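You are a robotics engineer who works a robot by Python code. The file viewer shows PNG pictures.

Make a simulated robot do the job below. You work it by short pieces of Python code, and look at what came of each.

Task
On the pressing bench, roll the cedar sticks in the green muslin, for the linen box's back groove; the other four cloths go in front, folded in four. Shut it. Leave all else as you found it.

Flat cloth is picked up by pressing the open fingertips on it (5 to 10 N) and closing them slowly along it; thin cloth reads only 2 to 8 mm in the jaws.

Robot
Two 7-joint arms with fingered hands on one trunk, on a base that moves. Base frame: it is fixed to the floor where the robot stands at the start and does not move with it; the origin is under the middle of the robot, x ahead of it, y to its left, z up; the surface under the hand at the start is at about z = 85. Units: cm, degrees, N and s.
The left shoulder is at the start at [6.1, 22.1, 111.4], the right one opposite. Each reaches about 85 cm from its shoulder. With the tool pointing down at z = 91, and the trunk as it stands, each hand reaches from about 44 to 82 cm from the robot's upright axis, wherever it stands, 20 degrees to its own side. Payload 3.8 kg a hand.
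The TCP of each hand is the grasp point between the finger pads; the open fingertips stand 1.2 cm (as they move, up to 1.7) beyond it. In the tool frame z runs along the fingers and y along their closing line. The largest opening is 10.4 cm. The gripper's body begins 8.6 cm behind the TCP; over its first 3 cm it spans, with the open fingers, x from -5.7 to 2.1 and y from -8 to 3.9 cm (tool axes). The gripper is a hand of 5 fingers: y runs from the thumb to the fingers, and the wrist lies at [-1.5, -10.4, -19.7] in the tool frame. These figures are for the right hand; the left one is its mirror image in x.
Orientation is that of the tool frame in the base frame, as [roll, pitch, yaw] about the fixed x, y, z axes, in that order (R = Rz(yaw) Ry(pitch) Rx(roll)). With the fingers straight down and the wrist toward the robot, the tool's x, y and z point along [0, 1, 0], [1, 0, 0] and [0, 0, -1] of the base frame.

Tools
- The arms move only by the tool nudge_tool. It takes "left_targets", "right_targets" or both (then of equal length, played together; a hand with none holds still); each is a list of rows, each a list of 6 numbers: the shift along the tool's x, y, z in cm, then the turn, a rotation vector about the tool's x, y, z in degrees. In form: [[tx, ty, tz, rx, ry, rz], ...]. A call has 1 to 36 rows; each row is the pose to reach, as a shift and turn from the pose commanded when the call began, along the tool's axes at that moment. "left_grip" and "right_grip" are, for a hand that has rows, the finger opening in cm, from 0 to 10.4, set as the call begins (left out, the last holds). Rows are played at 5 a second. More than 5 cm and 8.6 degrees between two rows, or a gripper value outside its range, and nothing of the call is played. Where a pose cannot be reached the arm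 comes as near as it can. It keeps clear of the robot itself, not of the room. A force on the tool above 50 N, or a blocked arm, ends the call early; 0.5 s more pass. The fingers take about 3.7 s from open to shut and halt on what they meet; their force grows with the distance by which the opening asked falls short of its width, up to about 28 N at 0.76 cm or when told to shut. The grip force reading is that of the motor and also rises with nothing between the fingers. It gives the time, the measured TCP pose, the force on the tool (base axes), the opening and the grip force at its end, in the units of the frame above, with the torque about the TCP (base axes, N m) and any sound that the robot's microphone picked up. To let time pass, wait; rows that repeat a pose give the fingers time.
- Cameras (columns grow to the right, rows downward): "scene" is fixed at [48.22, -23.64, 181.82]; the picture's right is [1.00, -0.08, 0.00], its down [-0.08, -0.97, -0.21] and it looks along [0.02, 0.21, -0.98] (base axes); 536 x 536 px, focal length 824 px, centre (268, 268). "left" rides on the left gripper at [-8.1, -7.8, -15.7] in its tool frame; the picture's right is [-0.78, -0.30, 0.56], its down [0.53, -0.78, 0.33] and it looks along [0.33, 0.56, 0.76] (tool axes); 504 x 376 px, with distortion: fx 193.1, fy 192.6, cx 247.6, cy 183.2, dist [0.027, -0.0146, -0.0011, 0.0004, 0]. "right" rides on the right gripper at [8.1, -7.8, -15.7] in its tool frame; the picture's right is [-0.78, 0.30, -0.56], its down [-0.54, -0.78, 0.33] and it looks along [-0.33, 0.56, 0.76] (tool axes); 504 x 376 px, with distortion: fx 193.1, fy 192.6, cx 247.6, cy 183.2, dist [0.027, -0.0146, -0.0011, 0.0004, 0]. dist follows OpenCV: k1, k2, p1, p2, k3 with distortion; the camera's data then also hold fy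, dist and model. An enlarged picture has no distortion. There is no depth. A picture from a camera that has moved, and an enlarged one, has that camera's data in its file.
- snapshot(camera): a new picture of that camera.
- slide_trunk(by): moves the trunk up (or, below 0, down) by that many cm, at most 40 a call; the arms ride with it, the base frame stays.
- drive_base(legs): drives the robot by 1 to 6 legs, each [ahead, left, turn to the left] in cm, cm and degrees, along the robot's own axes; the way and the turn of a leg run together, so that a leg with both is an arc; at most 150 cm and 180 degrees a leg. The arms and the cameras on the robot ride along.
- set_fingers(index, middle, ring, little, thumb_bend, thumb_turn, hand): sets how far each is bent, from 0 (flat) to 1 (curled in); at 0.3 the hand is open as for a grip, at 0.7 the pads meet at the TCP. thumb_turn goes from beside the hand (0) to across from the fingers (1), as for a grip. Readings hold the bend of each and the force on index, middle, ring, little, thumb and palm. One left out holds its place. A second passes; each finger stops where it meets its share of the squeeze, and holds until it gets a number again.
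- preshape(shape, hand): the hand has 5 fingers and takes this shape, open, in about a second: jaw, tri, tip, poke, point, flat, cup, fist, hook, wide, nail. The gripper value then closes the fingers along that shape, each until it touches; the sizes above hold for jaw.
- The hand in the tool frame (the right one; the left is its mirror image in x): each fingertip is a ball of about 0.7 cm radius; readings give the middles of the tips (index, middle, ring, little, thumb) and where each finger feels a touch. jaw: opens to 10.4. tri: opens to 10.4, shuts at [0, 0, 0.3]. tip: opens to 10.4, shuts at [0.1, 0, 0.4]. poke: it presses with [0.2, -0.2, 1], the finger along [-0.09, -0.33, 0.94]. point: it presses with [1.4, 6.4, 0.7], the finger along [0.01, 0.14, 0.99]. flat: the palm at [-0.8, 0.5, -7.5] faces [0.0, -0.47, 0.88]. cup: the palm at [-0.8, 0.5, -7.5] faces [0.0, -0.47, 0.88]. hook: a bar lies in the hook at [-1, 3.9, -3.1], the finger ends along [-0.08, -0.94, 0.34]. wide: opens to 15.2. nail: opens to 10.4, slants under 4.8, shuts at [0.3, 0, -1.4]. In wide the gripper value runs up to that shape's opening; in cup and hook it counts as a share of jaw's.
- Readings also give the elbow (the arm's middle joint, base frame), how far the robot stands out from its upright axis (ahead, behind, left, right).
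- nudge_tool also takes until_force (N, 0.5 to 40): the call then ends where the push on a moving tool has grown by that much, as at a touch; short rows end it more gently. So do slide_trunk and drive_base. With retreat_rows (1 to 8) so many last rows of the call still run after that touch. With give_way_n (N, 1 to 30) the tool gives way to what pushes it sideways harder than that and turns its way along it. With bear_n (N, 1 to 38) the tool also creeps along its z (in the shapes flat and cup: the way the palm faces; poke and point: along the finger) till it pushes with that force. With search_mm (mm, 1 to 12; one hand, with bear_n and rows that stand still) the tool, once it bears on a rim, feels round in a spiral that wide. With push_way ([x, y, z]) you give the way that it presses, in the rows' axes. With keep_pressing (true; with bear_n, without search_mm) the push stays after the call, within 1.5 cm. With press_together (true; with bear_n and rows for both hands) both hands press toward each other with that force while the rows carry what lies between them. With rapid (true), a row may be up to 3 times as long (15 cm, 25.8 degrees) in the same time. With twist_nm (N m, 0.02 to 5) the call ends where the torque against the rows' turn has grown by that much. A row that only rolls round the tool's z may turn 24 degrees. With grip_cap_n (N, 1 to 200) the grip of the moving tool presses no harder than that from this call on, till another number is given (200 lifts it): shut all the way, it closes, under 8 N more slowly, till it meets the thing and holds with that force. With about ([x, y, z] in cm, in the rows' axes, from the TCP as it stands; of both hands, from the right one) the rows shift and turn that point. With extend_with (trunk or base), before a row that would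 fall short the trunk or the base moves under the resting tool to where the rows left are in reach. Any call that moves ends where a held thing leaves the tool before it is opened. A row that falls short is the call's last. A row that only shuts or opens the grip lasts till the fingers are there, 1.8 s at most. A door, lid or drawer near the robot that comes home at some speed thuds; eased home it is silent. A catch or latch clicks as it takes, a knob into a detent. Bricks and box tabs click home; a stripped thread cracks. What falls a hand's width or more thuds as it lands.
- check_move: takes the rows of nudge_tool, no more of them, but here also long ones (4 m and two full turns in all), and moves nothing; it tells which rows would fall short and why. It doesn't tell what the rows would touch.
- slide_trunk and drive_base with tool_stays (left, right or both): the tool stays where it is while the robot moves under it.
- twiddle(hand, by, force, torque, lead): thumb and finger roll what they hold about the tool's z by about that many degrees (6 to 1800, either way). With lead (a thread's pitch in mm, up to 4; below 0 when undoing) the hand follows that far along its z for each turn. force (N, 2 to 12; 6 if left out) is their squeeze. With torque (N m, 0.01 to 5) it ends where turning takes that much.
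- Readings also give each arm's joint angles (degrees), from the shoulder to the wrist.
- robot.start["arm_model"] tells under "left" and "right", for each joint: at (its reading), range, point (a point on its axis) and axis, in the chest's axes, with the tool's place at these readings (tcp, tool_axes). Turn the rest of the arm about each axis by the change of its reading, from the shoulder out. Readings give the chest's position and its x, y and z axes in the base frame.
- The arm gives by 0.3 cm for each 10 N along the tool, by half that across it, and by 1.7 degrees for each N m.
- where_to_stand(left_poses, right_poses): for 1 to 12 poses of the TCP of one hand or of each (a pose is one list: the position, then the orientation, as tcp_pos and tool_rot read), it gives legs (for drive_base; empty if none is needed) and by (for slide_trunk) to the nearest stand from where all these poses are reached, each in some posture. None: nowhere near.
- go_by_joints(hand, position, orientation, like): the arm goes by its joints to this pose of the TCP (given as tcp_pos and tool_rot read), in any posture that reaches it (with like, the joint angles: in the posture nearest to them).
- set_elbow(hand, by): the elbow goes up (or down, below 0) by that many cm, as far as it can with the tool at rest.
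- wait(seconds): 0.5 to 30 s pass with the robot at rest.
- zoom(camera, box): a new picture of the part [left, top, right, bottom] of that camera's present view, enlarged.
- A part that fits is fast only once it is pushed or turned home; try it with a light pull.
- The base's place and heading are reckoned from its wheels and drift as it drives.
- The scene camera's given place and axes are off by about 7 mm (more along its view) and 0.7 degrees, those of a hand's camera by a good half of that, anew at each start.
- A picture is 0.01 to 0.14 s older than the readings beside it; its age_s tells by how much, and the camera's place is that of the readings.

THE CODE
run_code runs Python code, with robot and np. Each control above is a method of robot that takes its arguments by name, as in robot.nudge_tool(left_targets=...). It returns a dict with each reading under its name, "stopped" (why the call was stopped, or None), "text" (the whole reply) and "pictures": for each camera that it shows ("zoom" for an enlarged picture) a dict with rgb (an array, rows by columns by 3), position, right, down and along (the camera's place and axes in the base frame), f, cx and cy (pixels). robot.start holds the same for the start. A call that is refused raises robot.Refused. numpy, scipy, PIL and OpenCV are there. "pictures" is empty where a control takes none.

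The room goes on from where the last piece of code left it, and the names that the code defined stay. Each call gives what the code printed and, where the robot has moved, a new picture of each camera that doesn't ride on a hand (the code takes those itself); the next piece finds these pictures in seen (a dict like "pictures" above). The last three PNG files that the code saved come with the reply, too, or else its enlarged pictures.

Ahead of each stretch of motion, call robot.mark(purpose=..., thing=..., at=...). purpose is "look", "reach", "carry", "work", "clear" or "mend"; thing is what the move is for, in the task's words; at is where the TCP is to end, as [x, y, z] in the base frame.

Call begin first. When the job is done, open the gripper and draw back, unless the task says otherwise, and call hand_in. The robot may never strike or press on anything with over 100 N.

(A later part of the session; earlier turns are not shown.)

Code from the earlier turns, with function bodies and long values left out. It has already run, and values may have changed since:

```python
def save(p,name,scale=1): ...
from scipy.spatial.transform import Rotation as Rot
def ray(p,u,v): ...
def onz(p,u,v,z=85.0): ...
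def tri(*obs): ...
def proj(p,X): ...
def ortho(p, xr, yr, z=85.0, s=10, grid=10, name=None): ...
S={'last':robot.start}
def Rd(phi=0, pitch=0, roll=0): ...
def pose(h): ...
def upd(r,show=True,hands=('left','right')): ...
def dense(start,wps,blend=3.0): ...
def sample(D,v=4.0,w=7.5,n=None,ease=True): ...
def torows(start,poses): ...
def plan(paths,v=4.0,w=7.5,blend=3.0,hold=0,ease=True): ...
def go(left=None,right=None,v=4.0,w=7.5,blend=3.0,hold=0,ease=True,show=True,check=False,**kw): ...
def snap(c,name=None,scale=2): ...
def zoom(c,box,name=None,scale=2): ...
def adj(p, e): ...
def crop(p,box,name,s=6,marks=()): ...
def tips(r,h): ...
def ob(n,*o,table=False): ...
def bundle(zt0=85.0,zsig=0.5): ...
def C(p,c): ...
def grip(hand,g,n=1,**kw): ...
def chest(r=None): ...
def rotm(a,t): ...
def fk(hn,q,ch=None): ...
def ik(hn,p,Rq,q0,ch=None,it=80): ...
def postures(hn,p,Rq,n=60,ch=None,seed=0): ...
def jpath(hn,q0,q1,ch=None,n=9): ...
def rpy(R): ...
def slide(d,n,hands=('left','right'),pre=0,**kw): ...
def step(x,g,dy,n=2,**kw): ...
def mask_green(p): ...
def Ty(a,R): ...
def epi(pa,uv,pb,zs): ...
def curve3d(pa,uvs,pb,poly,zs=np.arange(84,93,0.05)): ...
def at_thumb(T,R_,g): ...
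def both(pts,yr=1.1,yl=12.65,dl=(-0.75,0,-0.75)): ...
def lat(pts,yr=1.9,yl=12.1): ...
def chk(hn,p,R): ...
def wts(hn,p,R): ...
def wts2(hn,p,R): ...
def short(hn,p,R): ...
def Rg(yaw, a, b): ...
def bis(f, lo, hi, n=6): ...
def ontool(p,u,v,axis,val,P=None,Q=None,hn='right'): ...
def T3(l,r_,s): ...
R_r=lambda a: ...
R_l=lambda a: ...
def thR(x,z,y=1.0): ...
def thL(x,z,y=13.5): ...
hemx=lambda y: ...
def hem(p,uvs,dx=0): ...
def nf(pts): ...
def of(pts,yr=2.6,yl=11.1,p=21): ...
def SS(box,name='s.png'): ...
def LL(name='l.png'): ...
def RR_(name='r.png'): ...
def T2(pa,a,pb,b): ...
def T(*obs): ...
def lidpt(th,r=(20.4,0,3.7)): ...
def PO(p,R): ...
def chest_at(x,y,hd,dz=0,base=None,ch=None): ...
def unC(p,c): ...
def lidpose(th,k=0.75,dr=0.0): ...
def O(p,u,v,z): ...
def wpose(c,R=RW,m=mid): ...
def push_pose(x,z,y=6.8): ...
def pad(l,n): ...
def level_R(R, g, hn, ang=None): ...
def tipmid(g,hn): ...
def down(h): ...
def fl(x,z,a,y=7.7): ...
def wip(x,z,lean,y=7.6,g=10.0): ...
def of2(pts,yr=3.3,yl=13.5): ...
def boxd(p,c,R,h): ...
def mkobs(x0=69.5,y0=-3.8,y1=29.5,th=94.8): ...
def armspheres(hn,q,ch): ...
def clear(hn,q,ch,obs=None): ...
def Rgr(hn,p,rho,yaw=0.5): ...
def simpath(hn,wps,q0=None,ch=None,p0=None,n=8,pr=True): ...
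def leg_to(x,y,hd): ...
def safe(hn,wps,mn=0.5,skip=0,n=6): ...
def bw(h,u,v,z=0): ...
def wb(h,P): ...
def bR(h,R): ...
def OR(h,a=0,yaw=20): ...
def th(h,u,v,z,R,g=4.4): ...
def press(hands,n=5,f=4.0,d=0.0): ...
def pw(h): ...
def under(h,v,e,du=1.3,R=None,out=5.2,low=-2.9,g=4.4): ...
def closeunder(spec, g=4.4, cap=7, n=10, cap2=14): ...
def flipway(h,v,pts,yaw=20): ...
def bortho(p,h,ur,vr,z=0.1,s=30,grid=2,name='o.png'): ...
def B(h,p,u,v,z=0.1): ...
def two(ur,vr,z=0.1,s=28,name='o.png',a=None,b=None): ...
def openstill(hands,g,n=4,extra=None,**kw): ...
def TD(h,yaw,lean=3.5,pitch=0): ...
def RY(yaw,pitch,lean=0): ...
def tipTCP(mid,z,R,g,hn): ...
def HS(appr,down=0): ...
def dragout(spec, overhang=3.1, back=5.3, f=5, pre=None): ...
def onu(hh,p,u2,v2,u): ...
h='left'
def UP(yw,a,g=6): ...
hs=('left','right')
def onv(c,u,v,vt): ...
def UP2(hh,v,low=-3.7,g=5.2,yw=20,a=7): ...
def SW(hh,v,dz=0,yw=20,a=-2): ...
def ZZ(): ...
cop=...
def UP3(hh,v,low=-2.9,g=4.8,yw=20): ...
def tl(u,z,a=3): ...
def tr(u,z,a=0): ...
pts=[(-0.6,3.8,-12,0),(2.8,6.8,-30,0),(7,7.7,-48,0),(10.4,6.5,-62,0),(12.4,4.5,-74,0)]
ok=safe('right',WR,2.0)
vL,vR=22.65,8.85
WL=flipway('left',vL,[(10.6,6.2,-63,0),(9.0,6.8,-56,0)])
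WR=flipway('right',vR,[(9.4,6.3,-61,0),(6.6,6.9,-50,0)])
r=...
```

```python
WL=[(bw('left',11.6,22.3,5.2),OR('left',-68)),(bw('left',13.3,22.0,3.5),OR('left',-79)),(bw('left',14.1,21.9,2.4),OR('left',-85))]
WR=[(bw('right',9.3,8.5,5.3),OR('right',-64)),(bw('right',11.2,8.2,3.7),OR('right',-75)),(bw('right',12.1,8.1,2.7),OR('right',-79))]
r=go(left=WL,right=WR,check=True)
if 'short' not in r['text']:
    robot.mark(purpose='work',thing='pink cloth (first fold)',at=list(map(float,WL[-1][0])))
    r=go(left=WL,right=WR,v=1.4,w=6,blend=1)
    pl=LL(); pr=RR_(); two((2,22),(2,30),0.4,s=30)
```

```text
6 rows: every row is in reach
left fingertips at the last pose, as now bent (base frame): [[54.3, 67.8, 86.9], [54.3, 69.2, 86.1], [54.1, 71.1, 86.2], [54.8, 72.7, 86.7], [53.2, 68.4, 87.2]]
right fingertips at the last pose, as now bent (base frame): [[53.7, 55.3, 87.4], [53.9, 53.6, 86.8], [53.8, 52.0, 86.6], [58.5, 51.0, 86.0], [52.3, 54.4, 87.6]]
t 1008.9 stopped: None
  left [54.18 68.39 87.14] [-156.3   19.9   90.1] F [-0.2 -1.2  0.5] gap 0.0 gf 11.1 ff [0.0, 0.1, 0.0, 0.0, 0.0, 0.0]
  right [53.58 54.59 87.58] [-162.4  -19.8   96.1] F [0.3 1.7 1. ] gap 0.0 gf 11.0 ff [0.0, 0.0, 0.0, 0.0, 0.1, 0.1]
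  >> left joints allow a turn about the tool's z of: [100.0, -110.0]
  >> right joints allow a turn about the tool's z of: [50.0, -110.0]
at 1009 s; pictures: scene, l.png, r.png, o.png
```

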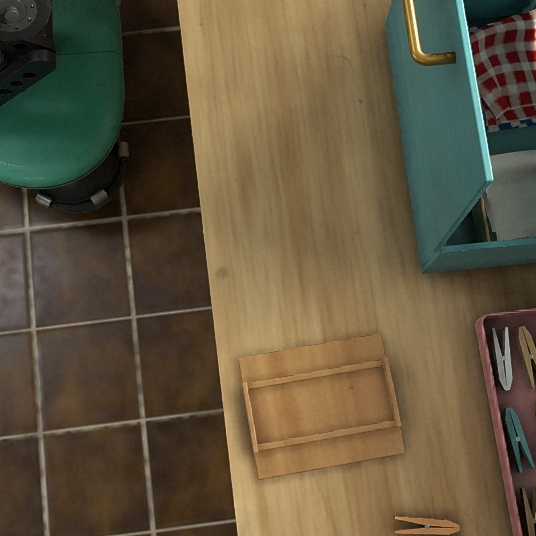

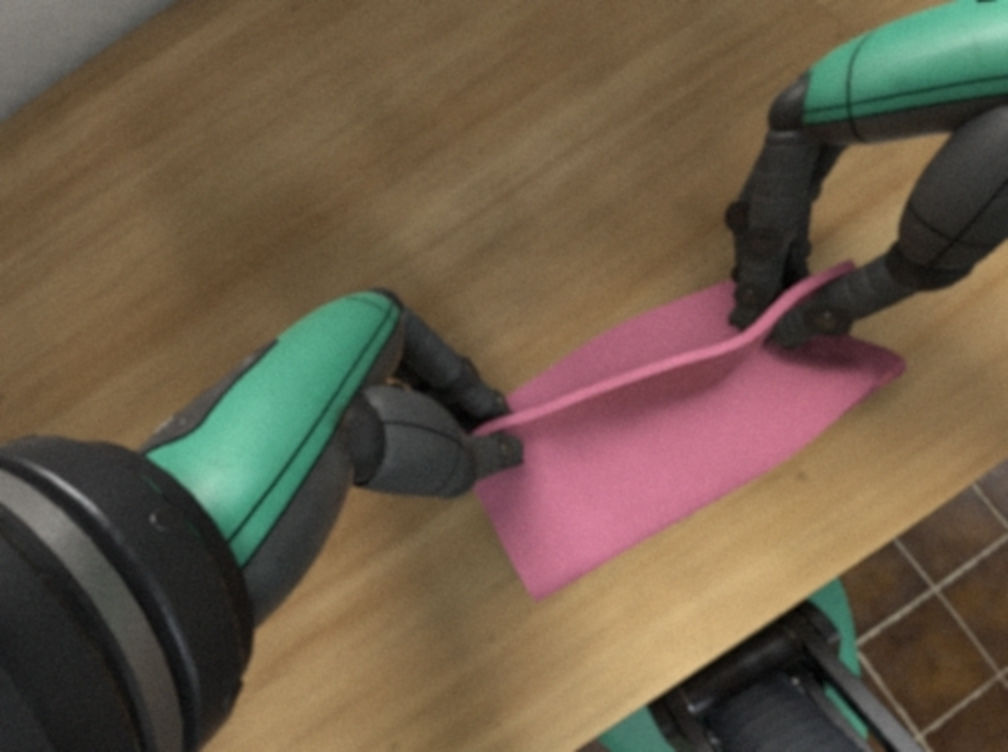

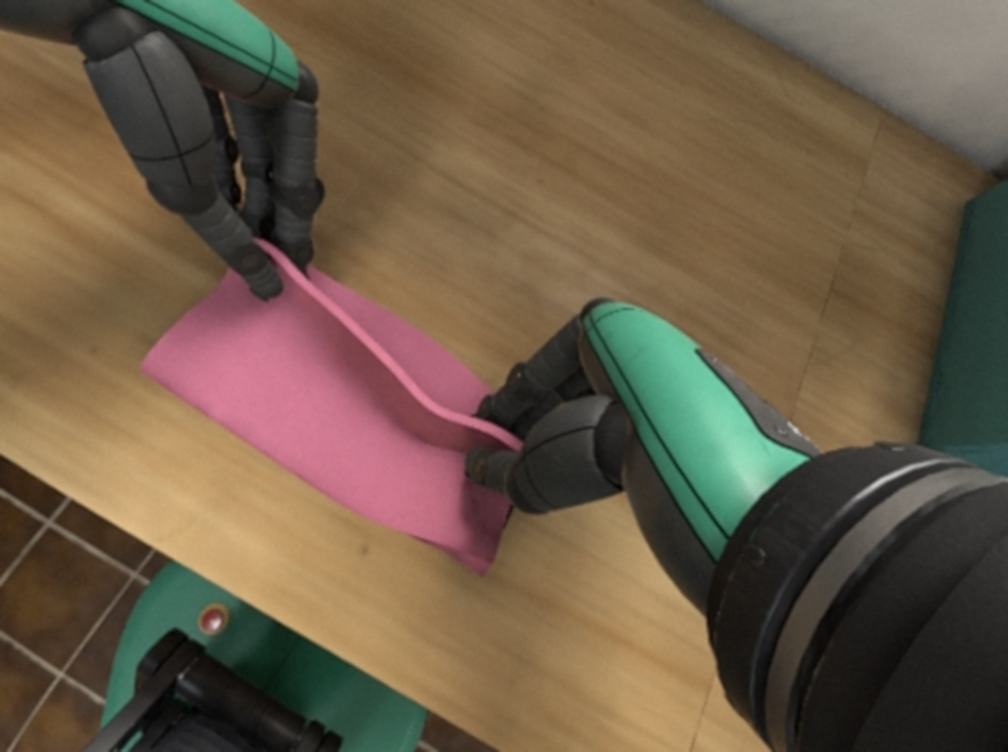

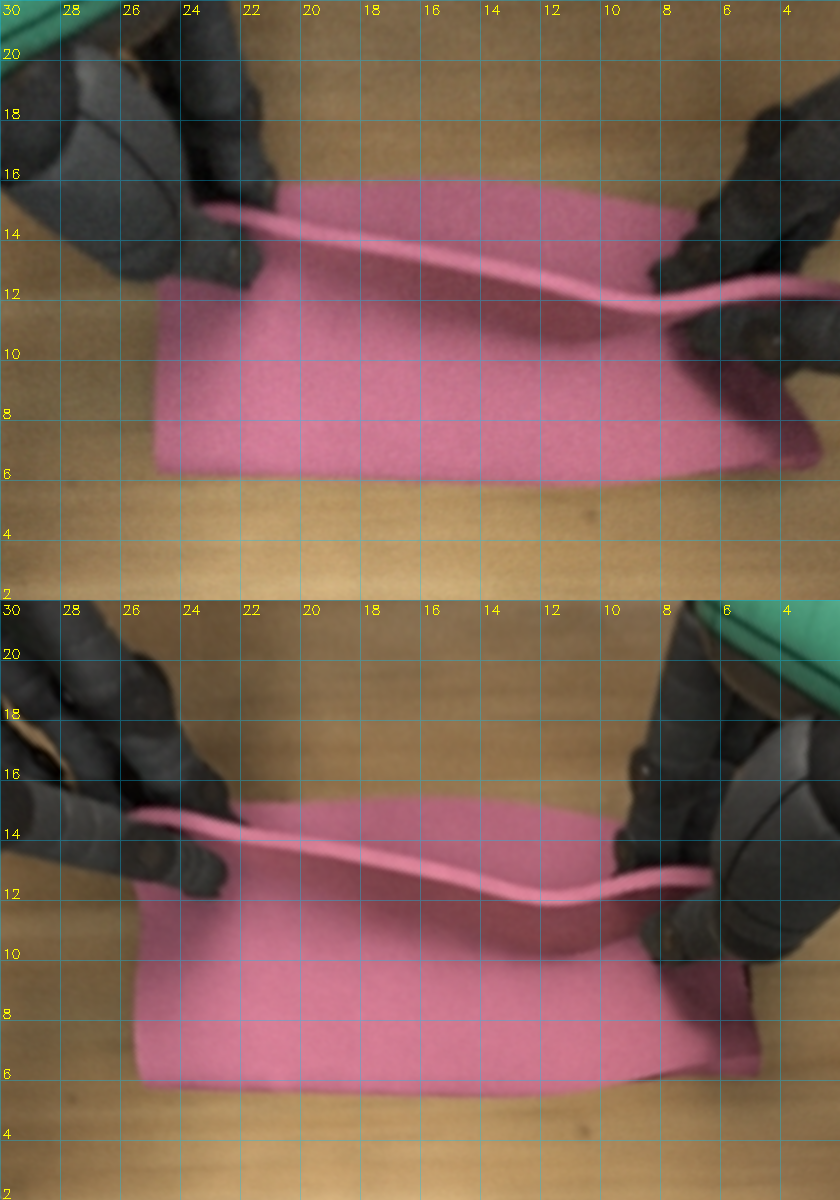

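```python
r=go(left=[(bw('left',13.8,21.8,2.3),OR('left',-85))],right=[(bw('right',10.7,8.2,2.6),OR('right',-78))],v=0.8,w=5)
robot.mark(purpose='clear',thing='pink cloth',at=list(map(float,bw('left',15.5,21.8,4.2))))
r=openstill(('left','right'),2.8,4,extra=[0.0,0,1.9])
pl=LL(); pr=RR_(); two((2,22),(2,30),0.6,s=30)
```

```text
t 1009.9 stopped: None
  left [53.9  68.33 87.07] [-156.4   20.    90.6] F [ 0.  -1.9  1. ] gap 0.0 gf 11.0 ff [0.1, 0.1, 0.0, 0.0, 0.0, 0.0]
  right [52.37 54.58 87.56] [-164.   -19.6   96.4] F [1.1 2.9 1.3] gap 0.0 gf 11.0 ff [0.0, 0.1, 0.0, 0.0, 0.1, 0.0]
  >> left joints allow a turn about the tool's z of: [100.0, -110.0]
  >> right joints allow a turn about the tool's z of: [50.0, -130.0]
t 1011.1 stopped: None
  left [55.22 68.2  88.51] [-156.3   19.9   90.6] F [ 0.3 -0.2  0.3] gap 2.86 gf 0.0 ff [0.0, 0.0, 0.0, 0.0, 0.0, 0.0]
  right [53.7  54.82 89.01] [-163.7  -19.7   96.4] F [0.2 0.5 0.1] gap 2.83 gf 0.0 ff [0.0, 0.0, 0.0, 0.1, 0.0, 0.1]
  >> left joints allow a turn about the tool's z of: [90.0, -110.0]
  >> right joints allow a turn about the tool's z of: [130.0, -120.0]
at 1011 s; pictures: scene, l.png, r.png, o.png
```

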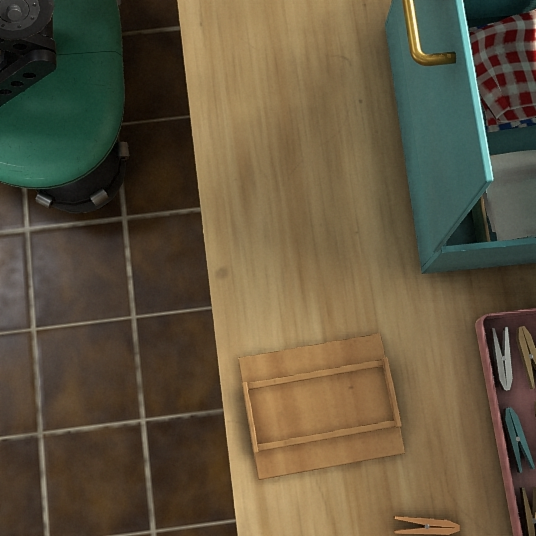

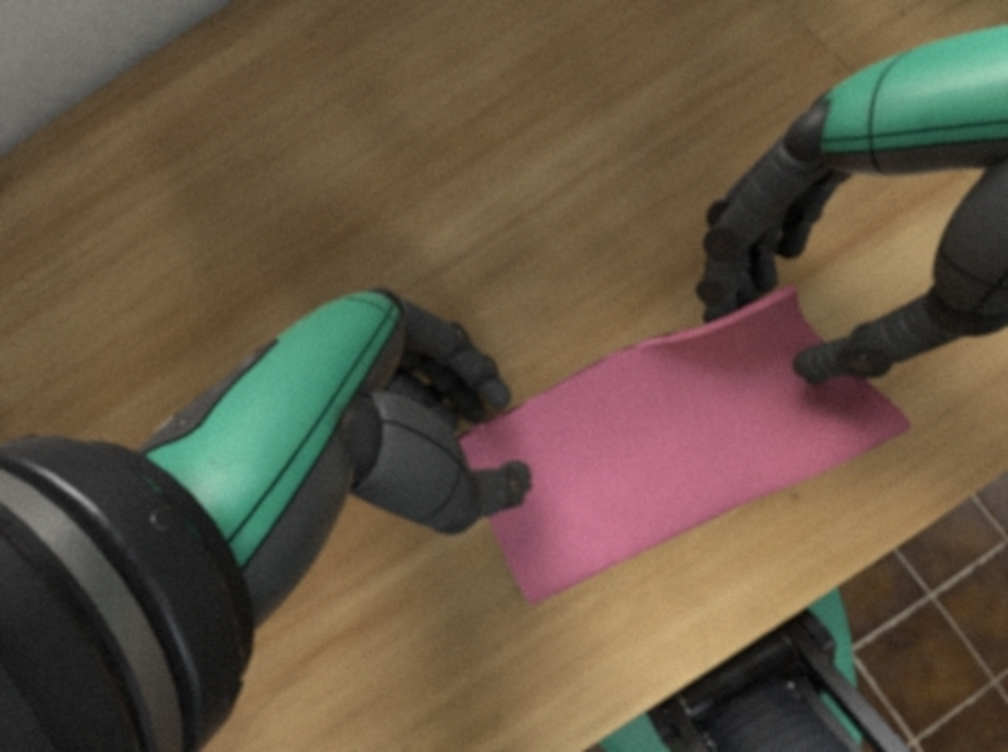

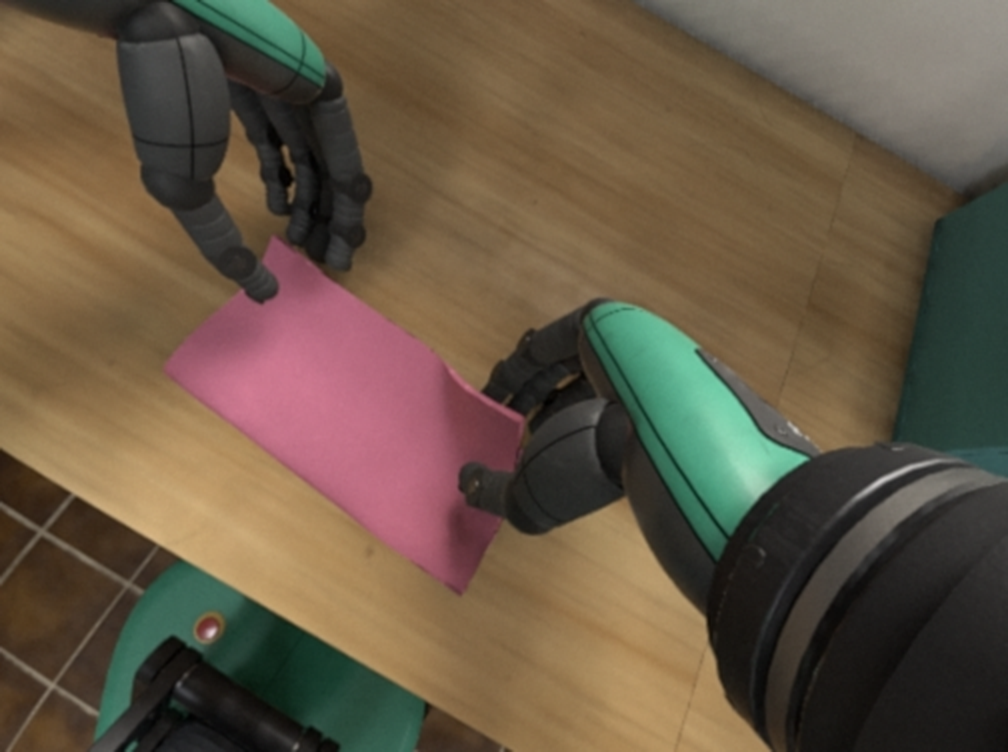

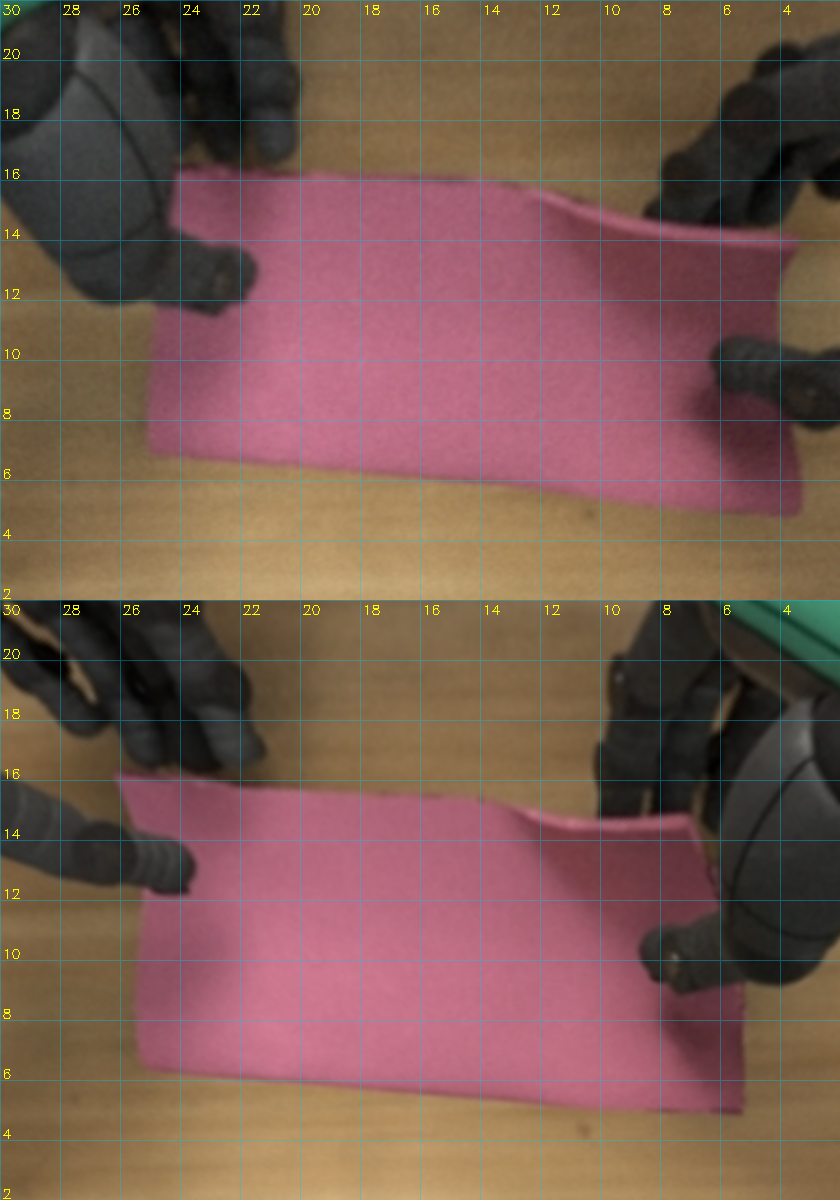

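```python
PL_,RL_=pose('left'); PR_,RR0=pose('right')
cu,cv=10.8,14.6
R1=TD(h,-98,3.5,0.9)
WL=[(PL_+[0.6,0,3.0],RL_),(bw(h,13.5,19,8.5),TD(h,-45,3.5,-5)),(bw(h,cu,cv+0.3,5.5),R1),(bw(h,cu,cv,2.2),R1)]
WR=[(PR_+[1.6,0,2.2],RR0),(bw('right',13,2,9),OR('right',-60,30)),(bw('right',8,-10,13),bR('right',Rd(55,25)))]
r=go(left=WL,right=WR,check=True)
if 'short' not in r['text'] and safe('right',WR,2.0):
    robot.mark(purpose='reach',thing='pink cloth (to turn it)',at=list(map(float,WL[-1][0])))
    r=go(left=WL,right=WR,v=3.0,w=7.5,blend=2.0,left_grip=9.4,right_grip=4.4)
    pr=RR_(); pl=LL(); two((2,22),(2,30),0.6,s=30); print(wb('left',tips(r,'left')))
```

```text
16 rows: every row is in reach
left fingertips at the last pose, as now bent (base frame): [[50.3, 59.0, 86.7], [52.0, 58.8, 86.5], [53.7, 58.5, 86.8], [55.2, 58.2, 87.9], [51.3, 63.2, 86.7]]
right fingertips at the last pose, as now bent (base frame): [[50.8, 38.4, 98.5], [52.2, 37.5, 98.5], [53.5, 36.6, 98.9], [54.6, 35.4, 100.1], [49.1, 34.8, 96.8]]
worst (11.8, 'flange', 'bench') err 0.0
t 1014.9 stopped: None
  left [51.15 60.96 86.97] [179.3   3.5  -6. ] F [ 0.5 -0.2  1.1] gap 9.6 gf 6.8 ff [0.0, 0.1, 0.0, 0.0, 0.0, 0.0]
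  right [50.14 36.36 98.01] [154.8   0.6 147.1] F [0.2 0.6 0.2] gap 4.34 gf 0.3 ff [0.0, 0.0, 0.1, 0.1, 0.0, 0.0]
  >> left joints allow a turn about the tool's z of: [90.0, -220.0]
  >> right joints allow a turn about the tool's z of: [110.0, -150.0]
[[ 9.38  9.29  1.87]
 [11.07  9.04  1.74]
 [12.75  8.82  2.  ]
 [14.37  8.61  3.7 ]
 [11.49 20.    1.74]]
at 1015 s; pictures: scene, r.png, l.png, o.png
```

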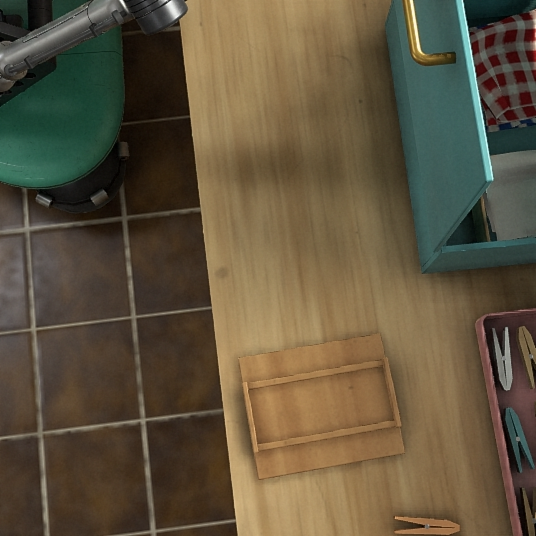

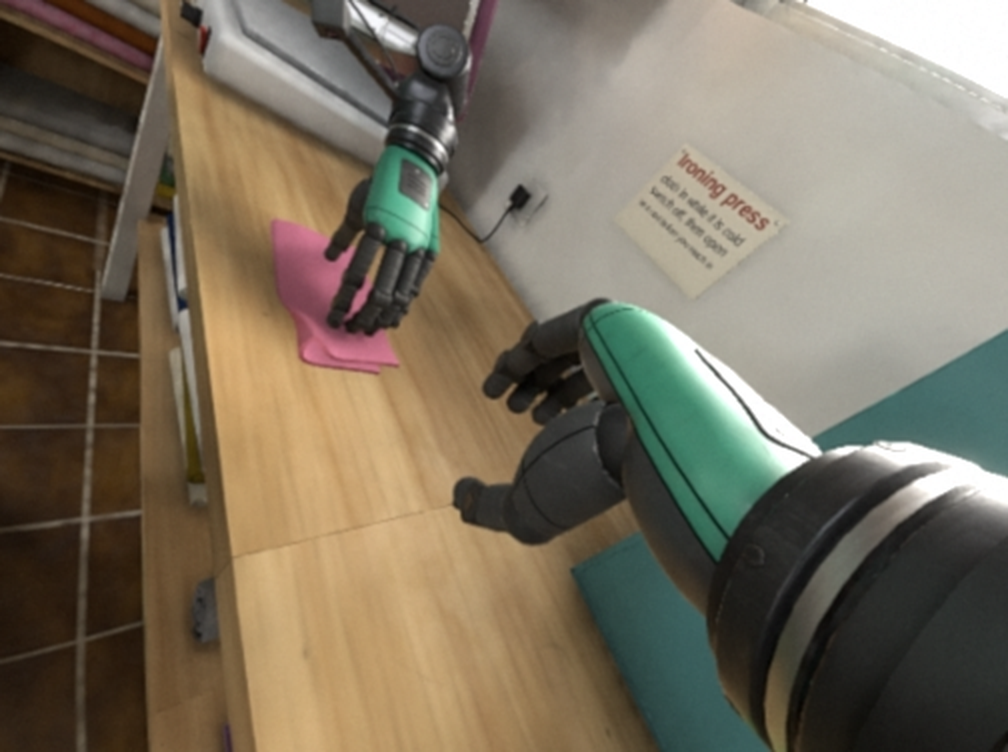

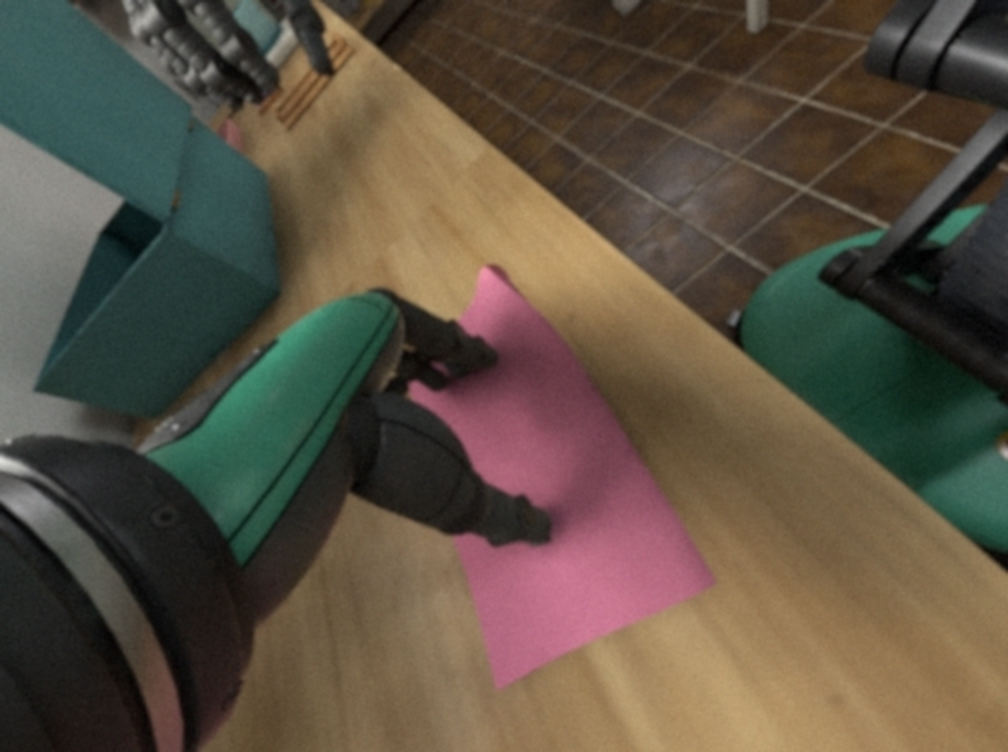

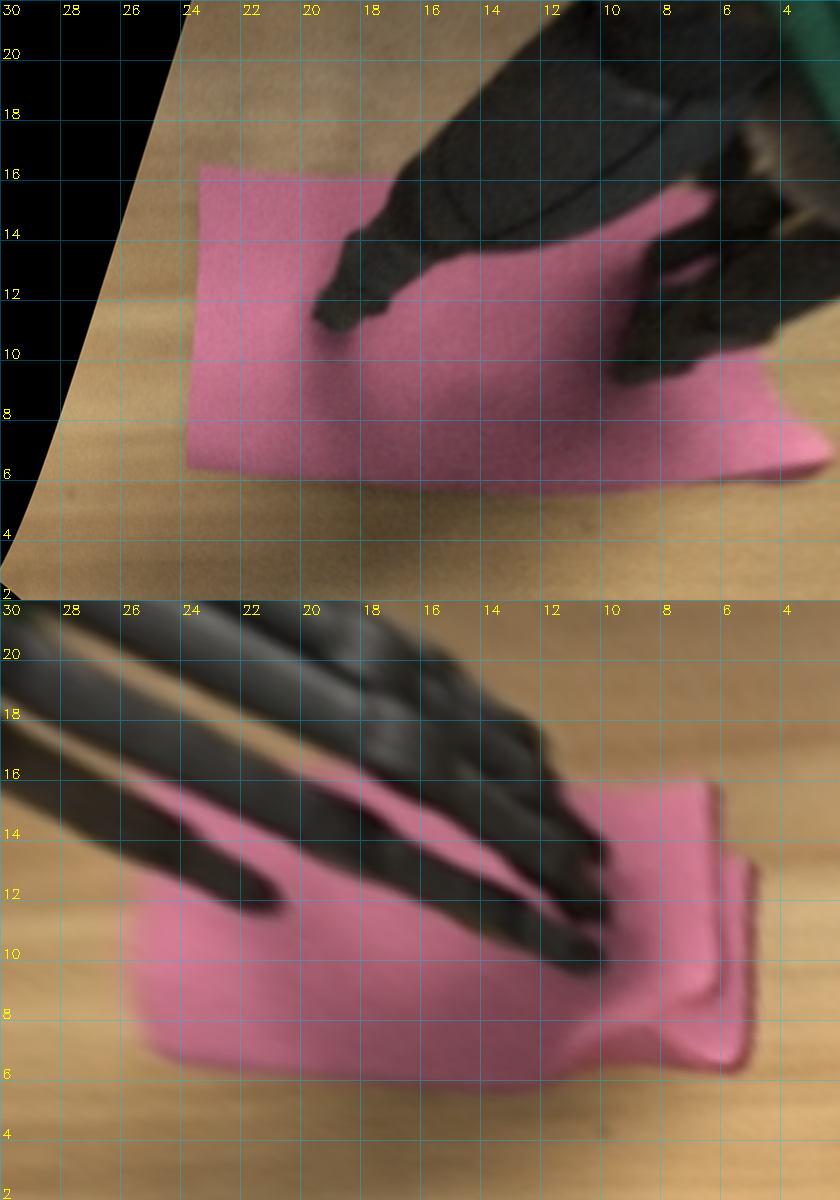

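```python
r=press(('left',),4,6.0)
print(wb('left',tips(r,'left')),cop(r))
zr=C(zoom('right',[120,100,230,195],'r.png'),'right')
```

```text
t 1016.3 stopped: None
  left [51.17 60.92 86.79] [179.2   3.4  -6.1] F [ 0.3 -1.3  4.3] gap 8.99 gf 1.1 ff [0.1, 0.0, 0.0, 0.0, 0.0, 0.0]
  >> left joints allow a turn about the tool's z of: [80.0, -130.0]
[[ 9.42  9.69  1.58]
 [11.19  9.29  1.69]
 [12.91  9.29  1.9 ]
 [14.46  9.16  3.2 ]
 [11.45 19.54  1.67]] [-1.4  0.1  0.1]
at 1016 s; pictures: scene, r.png
```

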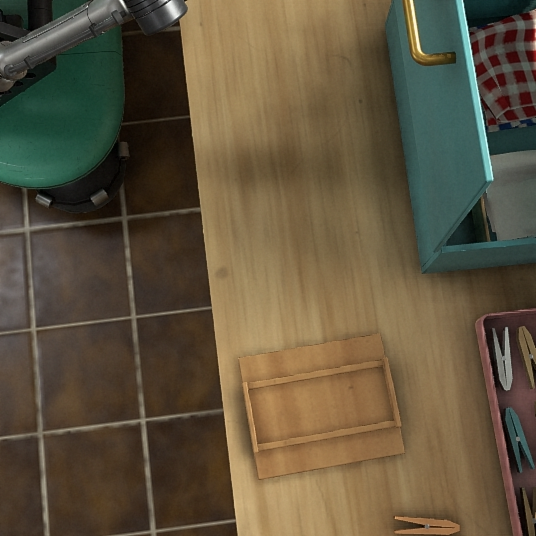

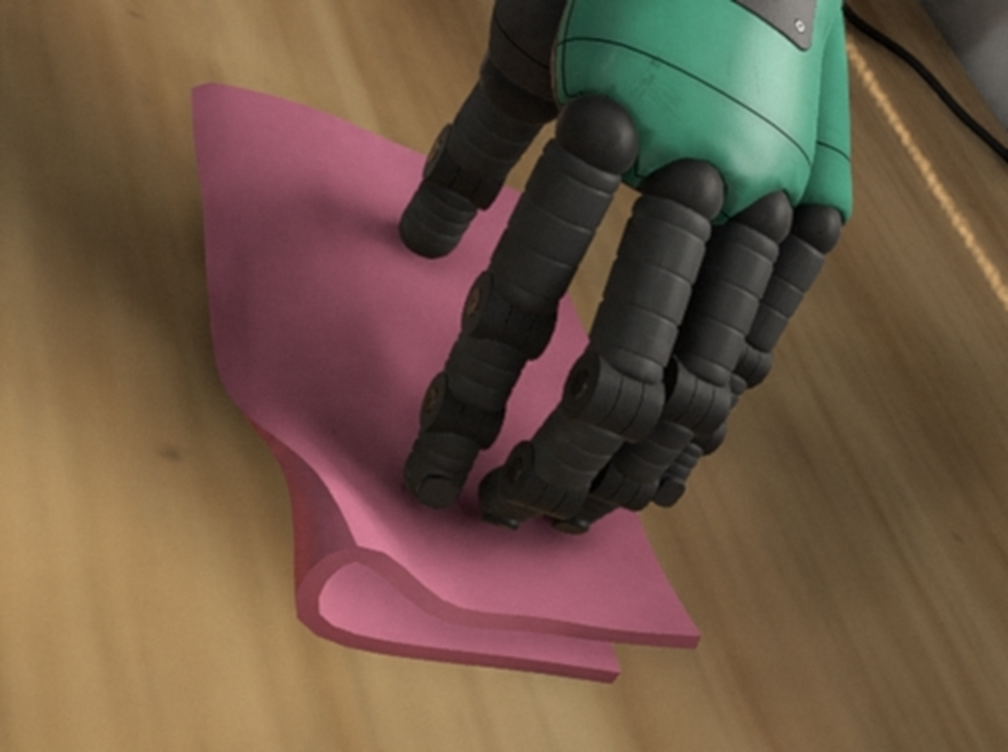

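```python
P,Q=pose(h); b0=wb(h,P); n=14
rows=[(bw(h,b0[0]+(8.2-b0[0])*max(0,(i/n-0.4)/0.6),b0[1]+(15.5-b0[1])*i/n,b0[2]),Rot.from_euler('z',92*i/n,degrees=True)*Q) for i in range(1,n+1)]
r=robot.check_move(left_targets=torows((P,Q),rows)); print(r['text'])
if 'short' not in r['text']:
    robot.mark(purpose='work',thing='pink cloth (turn a quarter turn)',at=list(map(float,rows[-1][0])))
    r=upd(robot.nudge_tool(left_targets=torows((P,Q),rows),bear_n=6,push_way=down(h)),True,('left',))
    print(wb('left',tips(r,'left')),cop(r))
    zr=C(zoom('right',[55,90,215,210],'r.png'),'right'); pl=LL(); pr=C(robot.snapshot(camera='right')['pictures']['right'],'right'); two((-6,22),(4,28),0.6,s=22)
```

```text
every row is in reach
left fingertips at the last pose, as now bent (base frame): [[53.4, 60.9, 86.2], [53.6, 62.6, 86.3], [53.4, 64.3, 86.5], [53.5, 65.9, 87.8], [43.4, 62.2, 86.3]]
t 1019.5 stopped: None
  left [48.58 61.83 86.77] [179.    3.5  85.9] F [ 1.3 -0.1  6.4] gap 8.99 gf 0.4 ff [0.0, 0.0, 0.0, 0.0, 0.1, 0.0]
  >> left joints allow a turn about the tool's z of: [220.0, -50.0]
[[13.11 14.33  1.58]
 [13.44 16.11  1.69]
 [13.39 17.83  1.89]
 [13.41 19.36  3.26]
 [ 3.14 16.22  1.57]] [ 0.9 -0.8 -0.1]
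at 1020 s; pictures: scene, r.png, l.png, o.png
```

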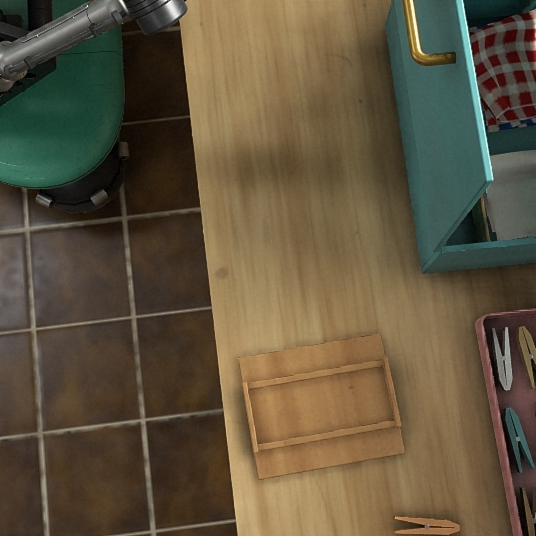

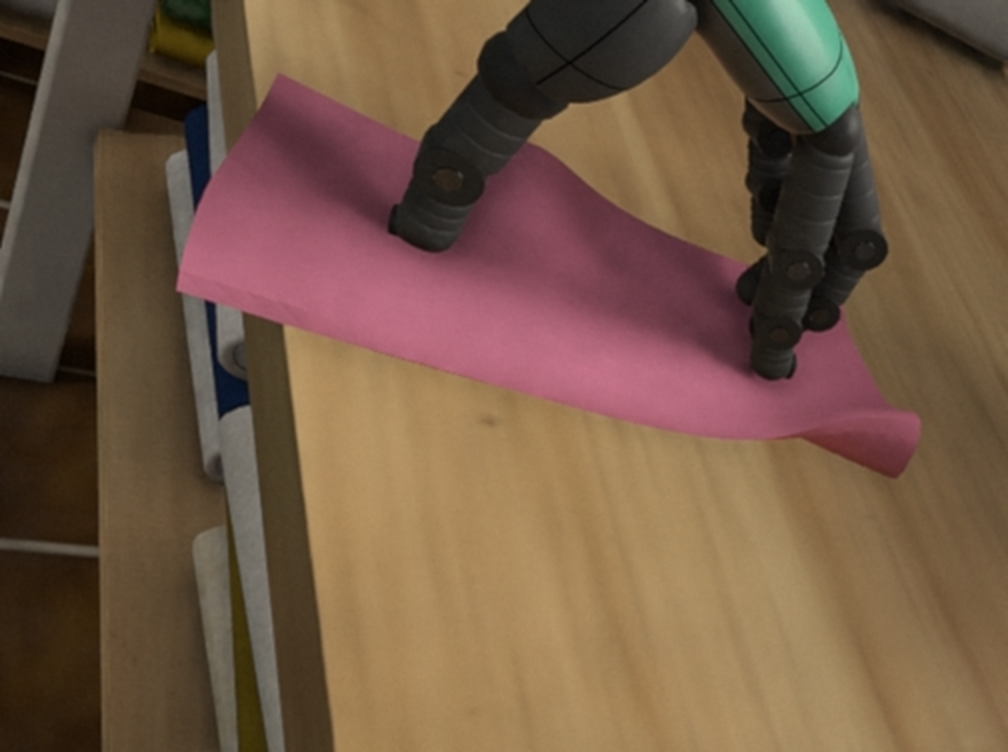

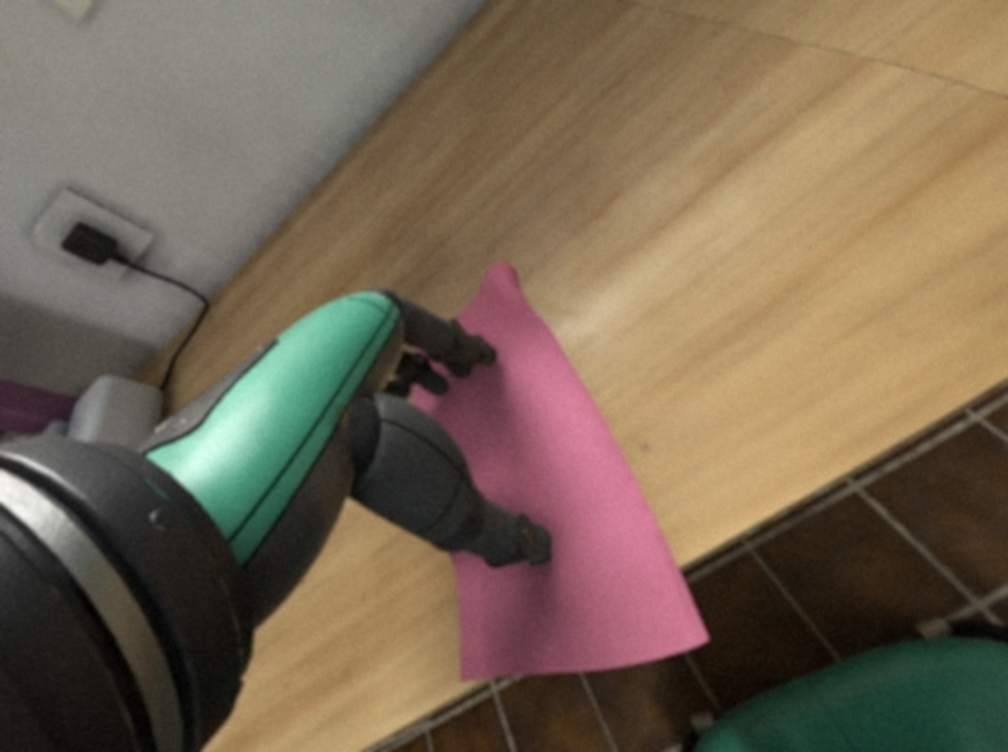

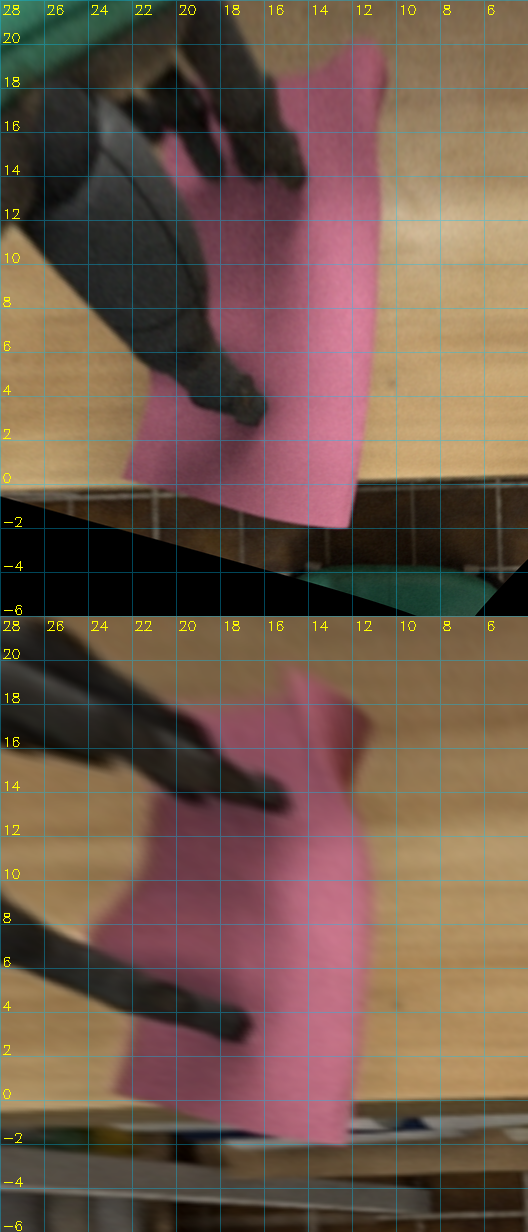

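```python
import inspect
pl=LL('l.png'); pr=RR_('r.png') if 'name' in inspect.getsource(RR_) else RR_()
two((-6,22),(2,32),0.5,24)
print(pose('left')[0],pose('left')[1].as_euler('xyz',degrees=True), wb('left',tips(S['last'],'left')))
```

```text
[48.58 61.83 86.77] [179.    3.5  85.9] [[13.11 14.33  1.58]
 [13.44 16.11  1.69]
 [13.39 17.83  1.89]
 [13.41 19.36  3.26]
 [ 3.14 16.22  1.57]]
at 1020 s; pictures: l.png, r.png, o.png
```

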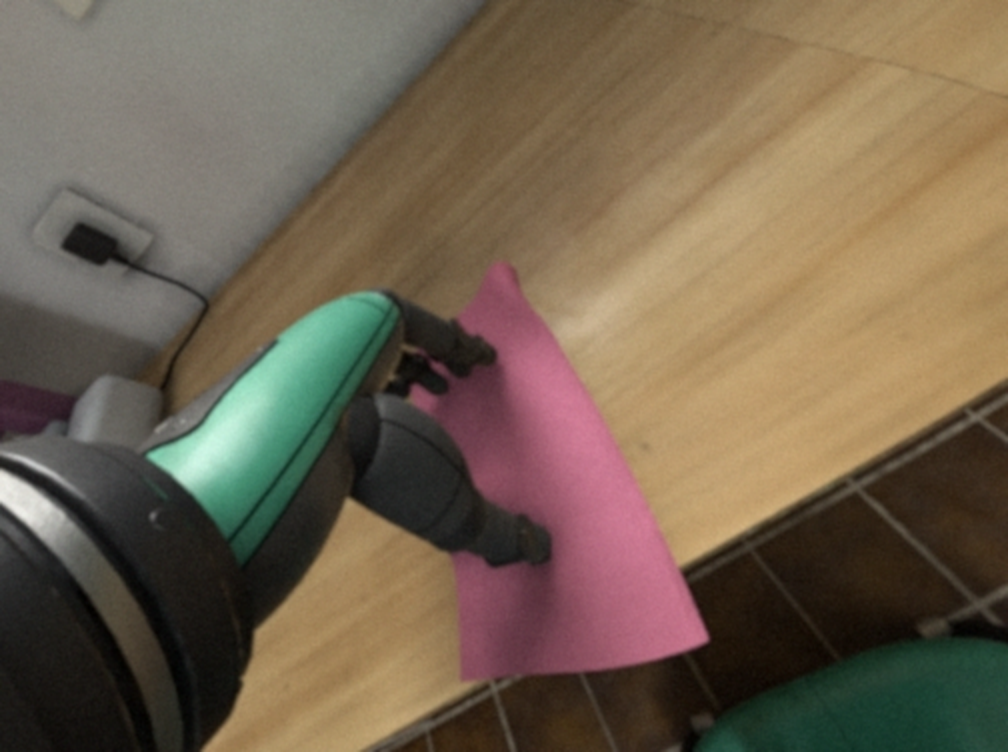

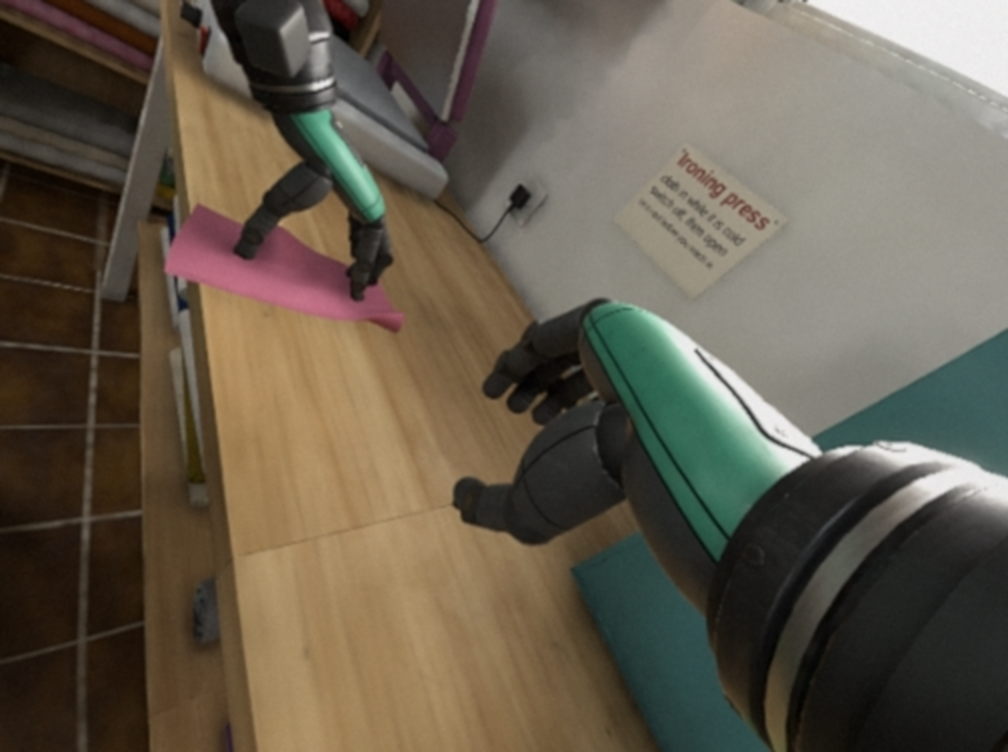

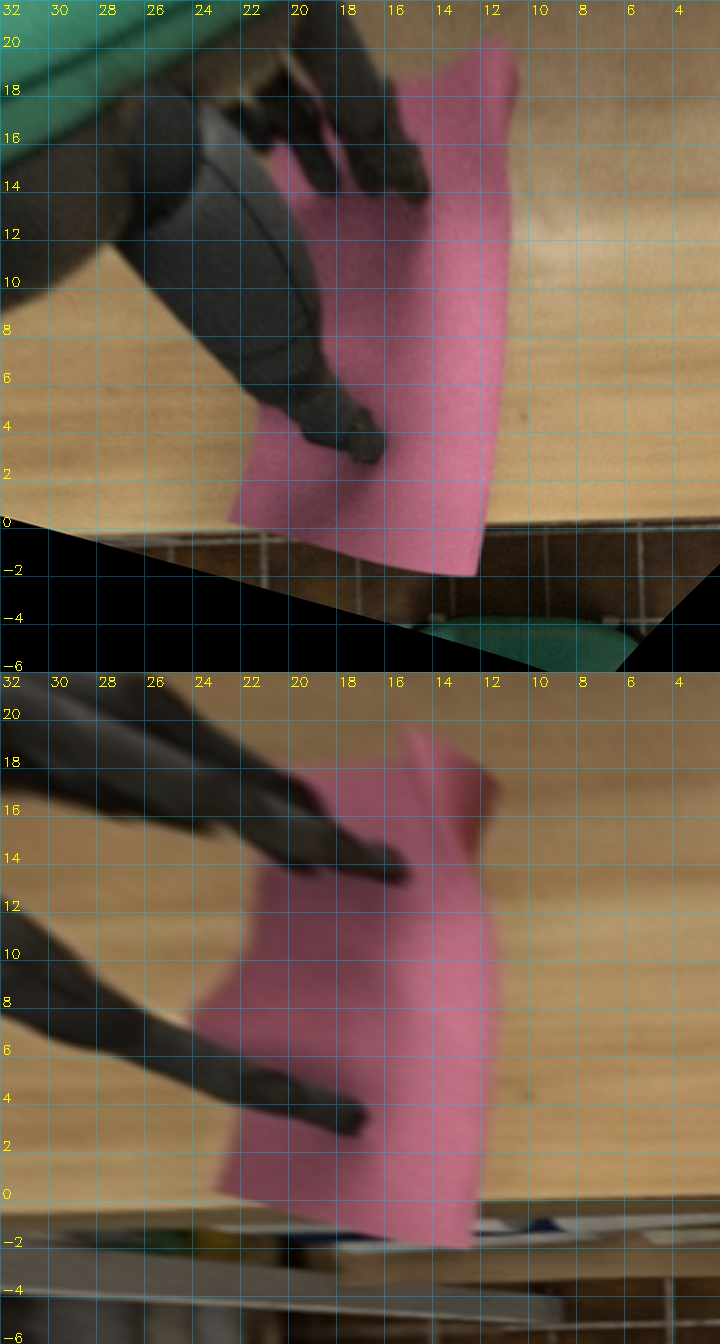

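```python
h='left'
P,Q=pose(h); d=bw(h,-1.35,0.5,0)-bw(h,0,0,0)
robot.mark(purpose='work',thing='pink cloth: square it and draw its end over the bench edge',at=list(map(float,P+d)))
n=7
rows=torows((P,Q),[(P+d*(i+1)/n,Rot.from_euler('z',5.0*(i+1)/n,degrees=True)*Q) for i in range(n)])
r=upd(robot.nudge_tool(left_targets=rows,bear_n=6,push_way=down(h)),True,(h,))
pl=LL('l.png'); pr=RR_()
two((-6,22),(2,32),0.5,24)
print(wb('left',tips(S['last'],'left')))
```

```text
t 1021.5 stopped: None
  left [47.19 62.23 86.78] [179.    3.5  90.8] F [ 2.6 -0.4  6.3] gap 8.96 gf 0.8 ff [0.0, 0.1, 0.0, 0.0, 0.0, 0.0]
  >> left joints allow a turn about the tool's z of: [230.0, -40.0]
[[11.82 15.2   1.59]
 [12.   17.01  1.7 ]
 [11.8  18.72  1.9 ]
 [11.69 20.24  3.27]
 [ 1.78 16.09  1.61]]
at 1021 s; pictures: scene, l.png, r.png, o.png
```

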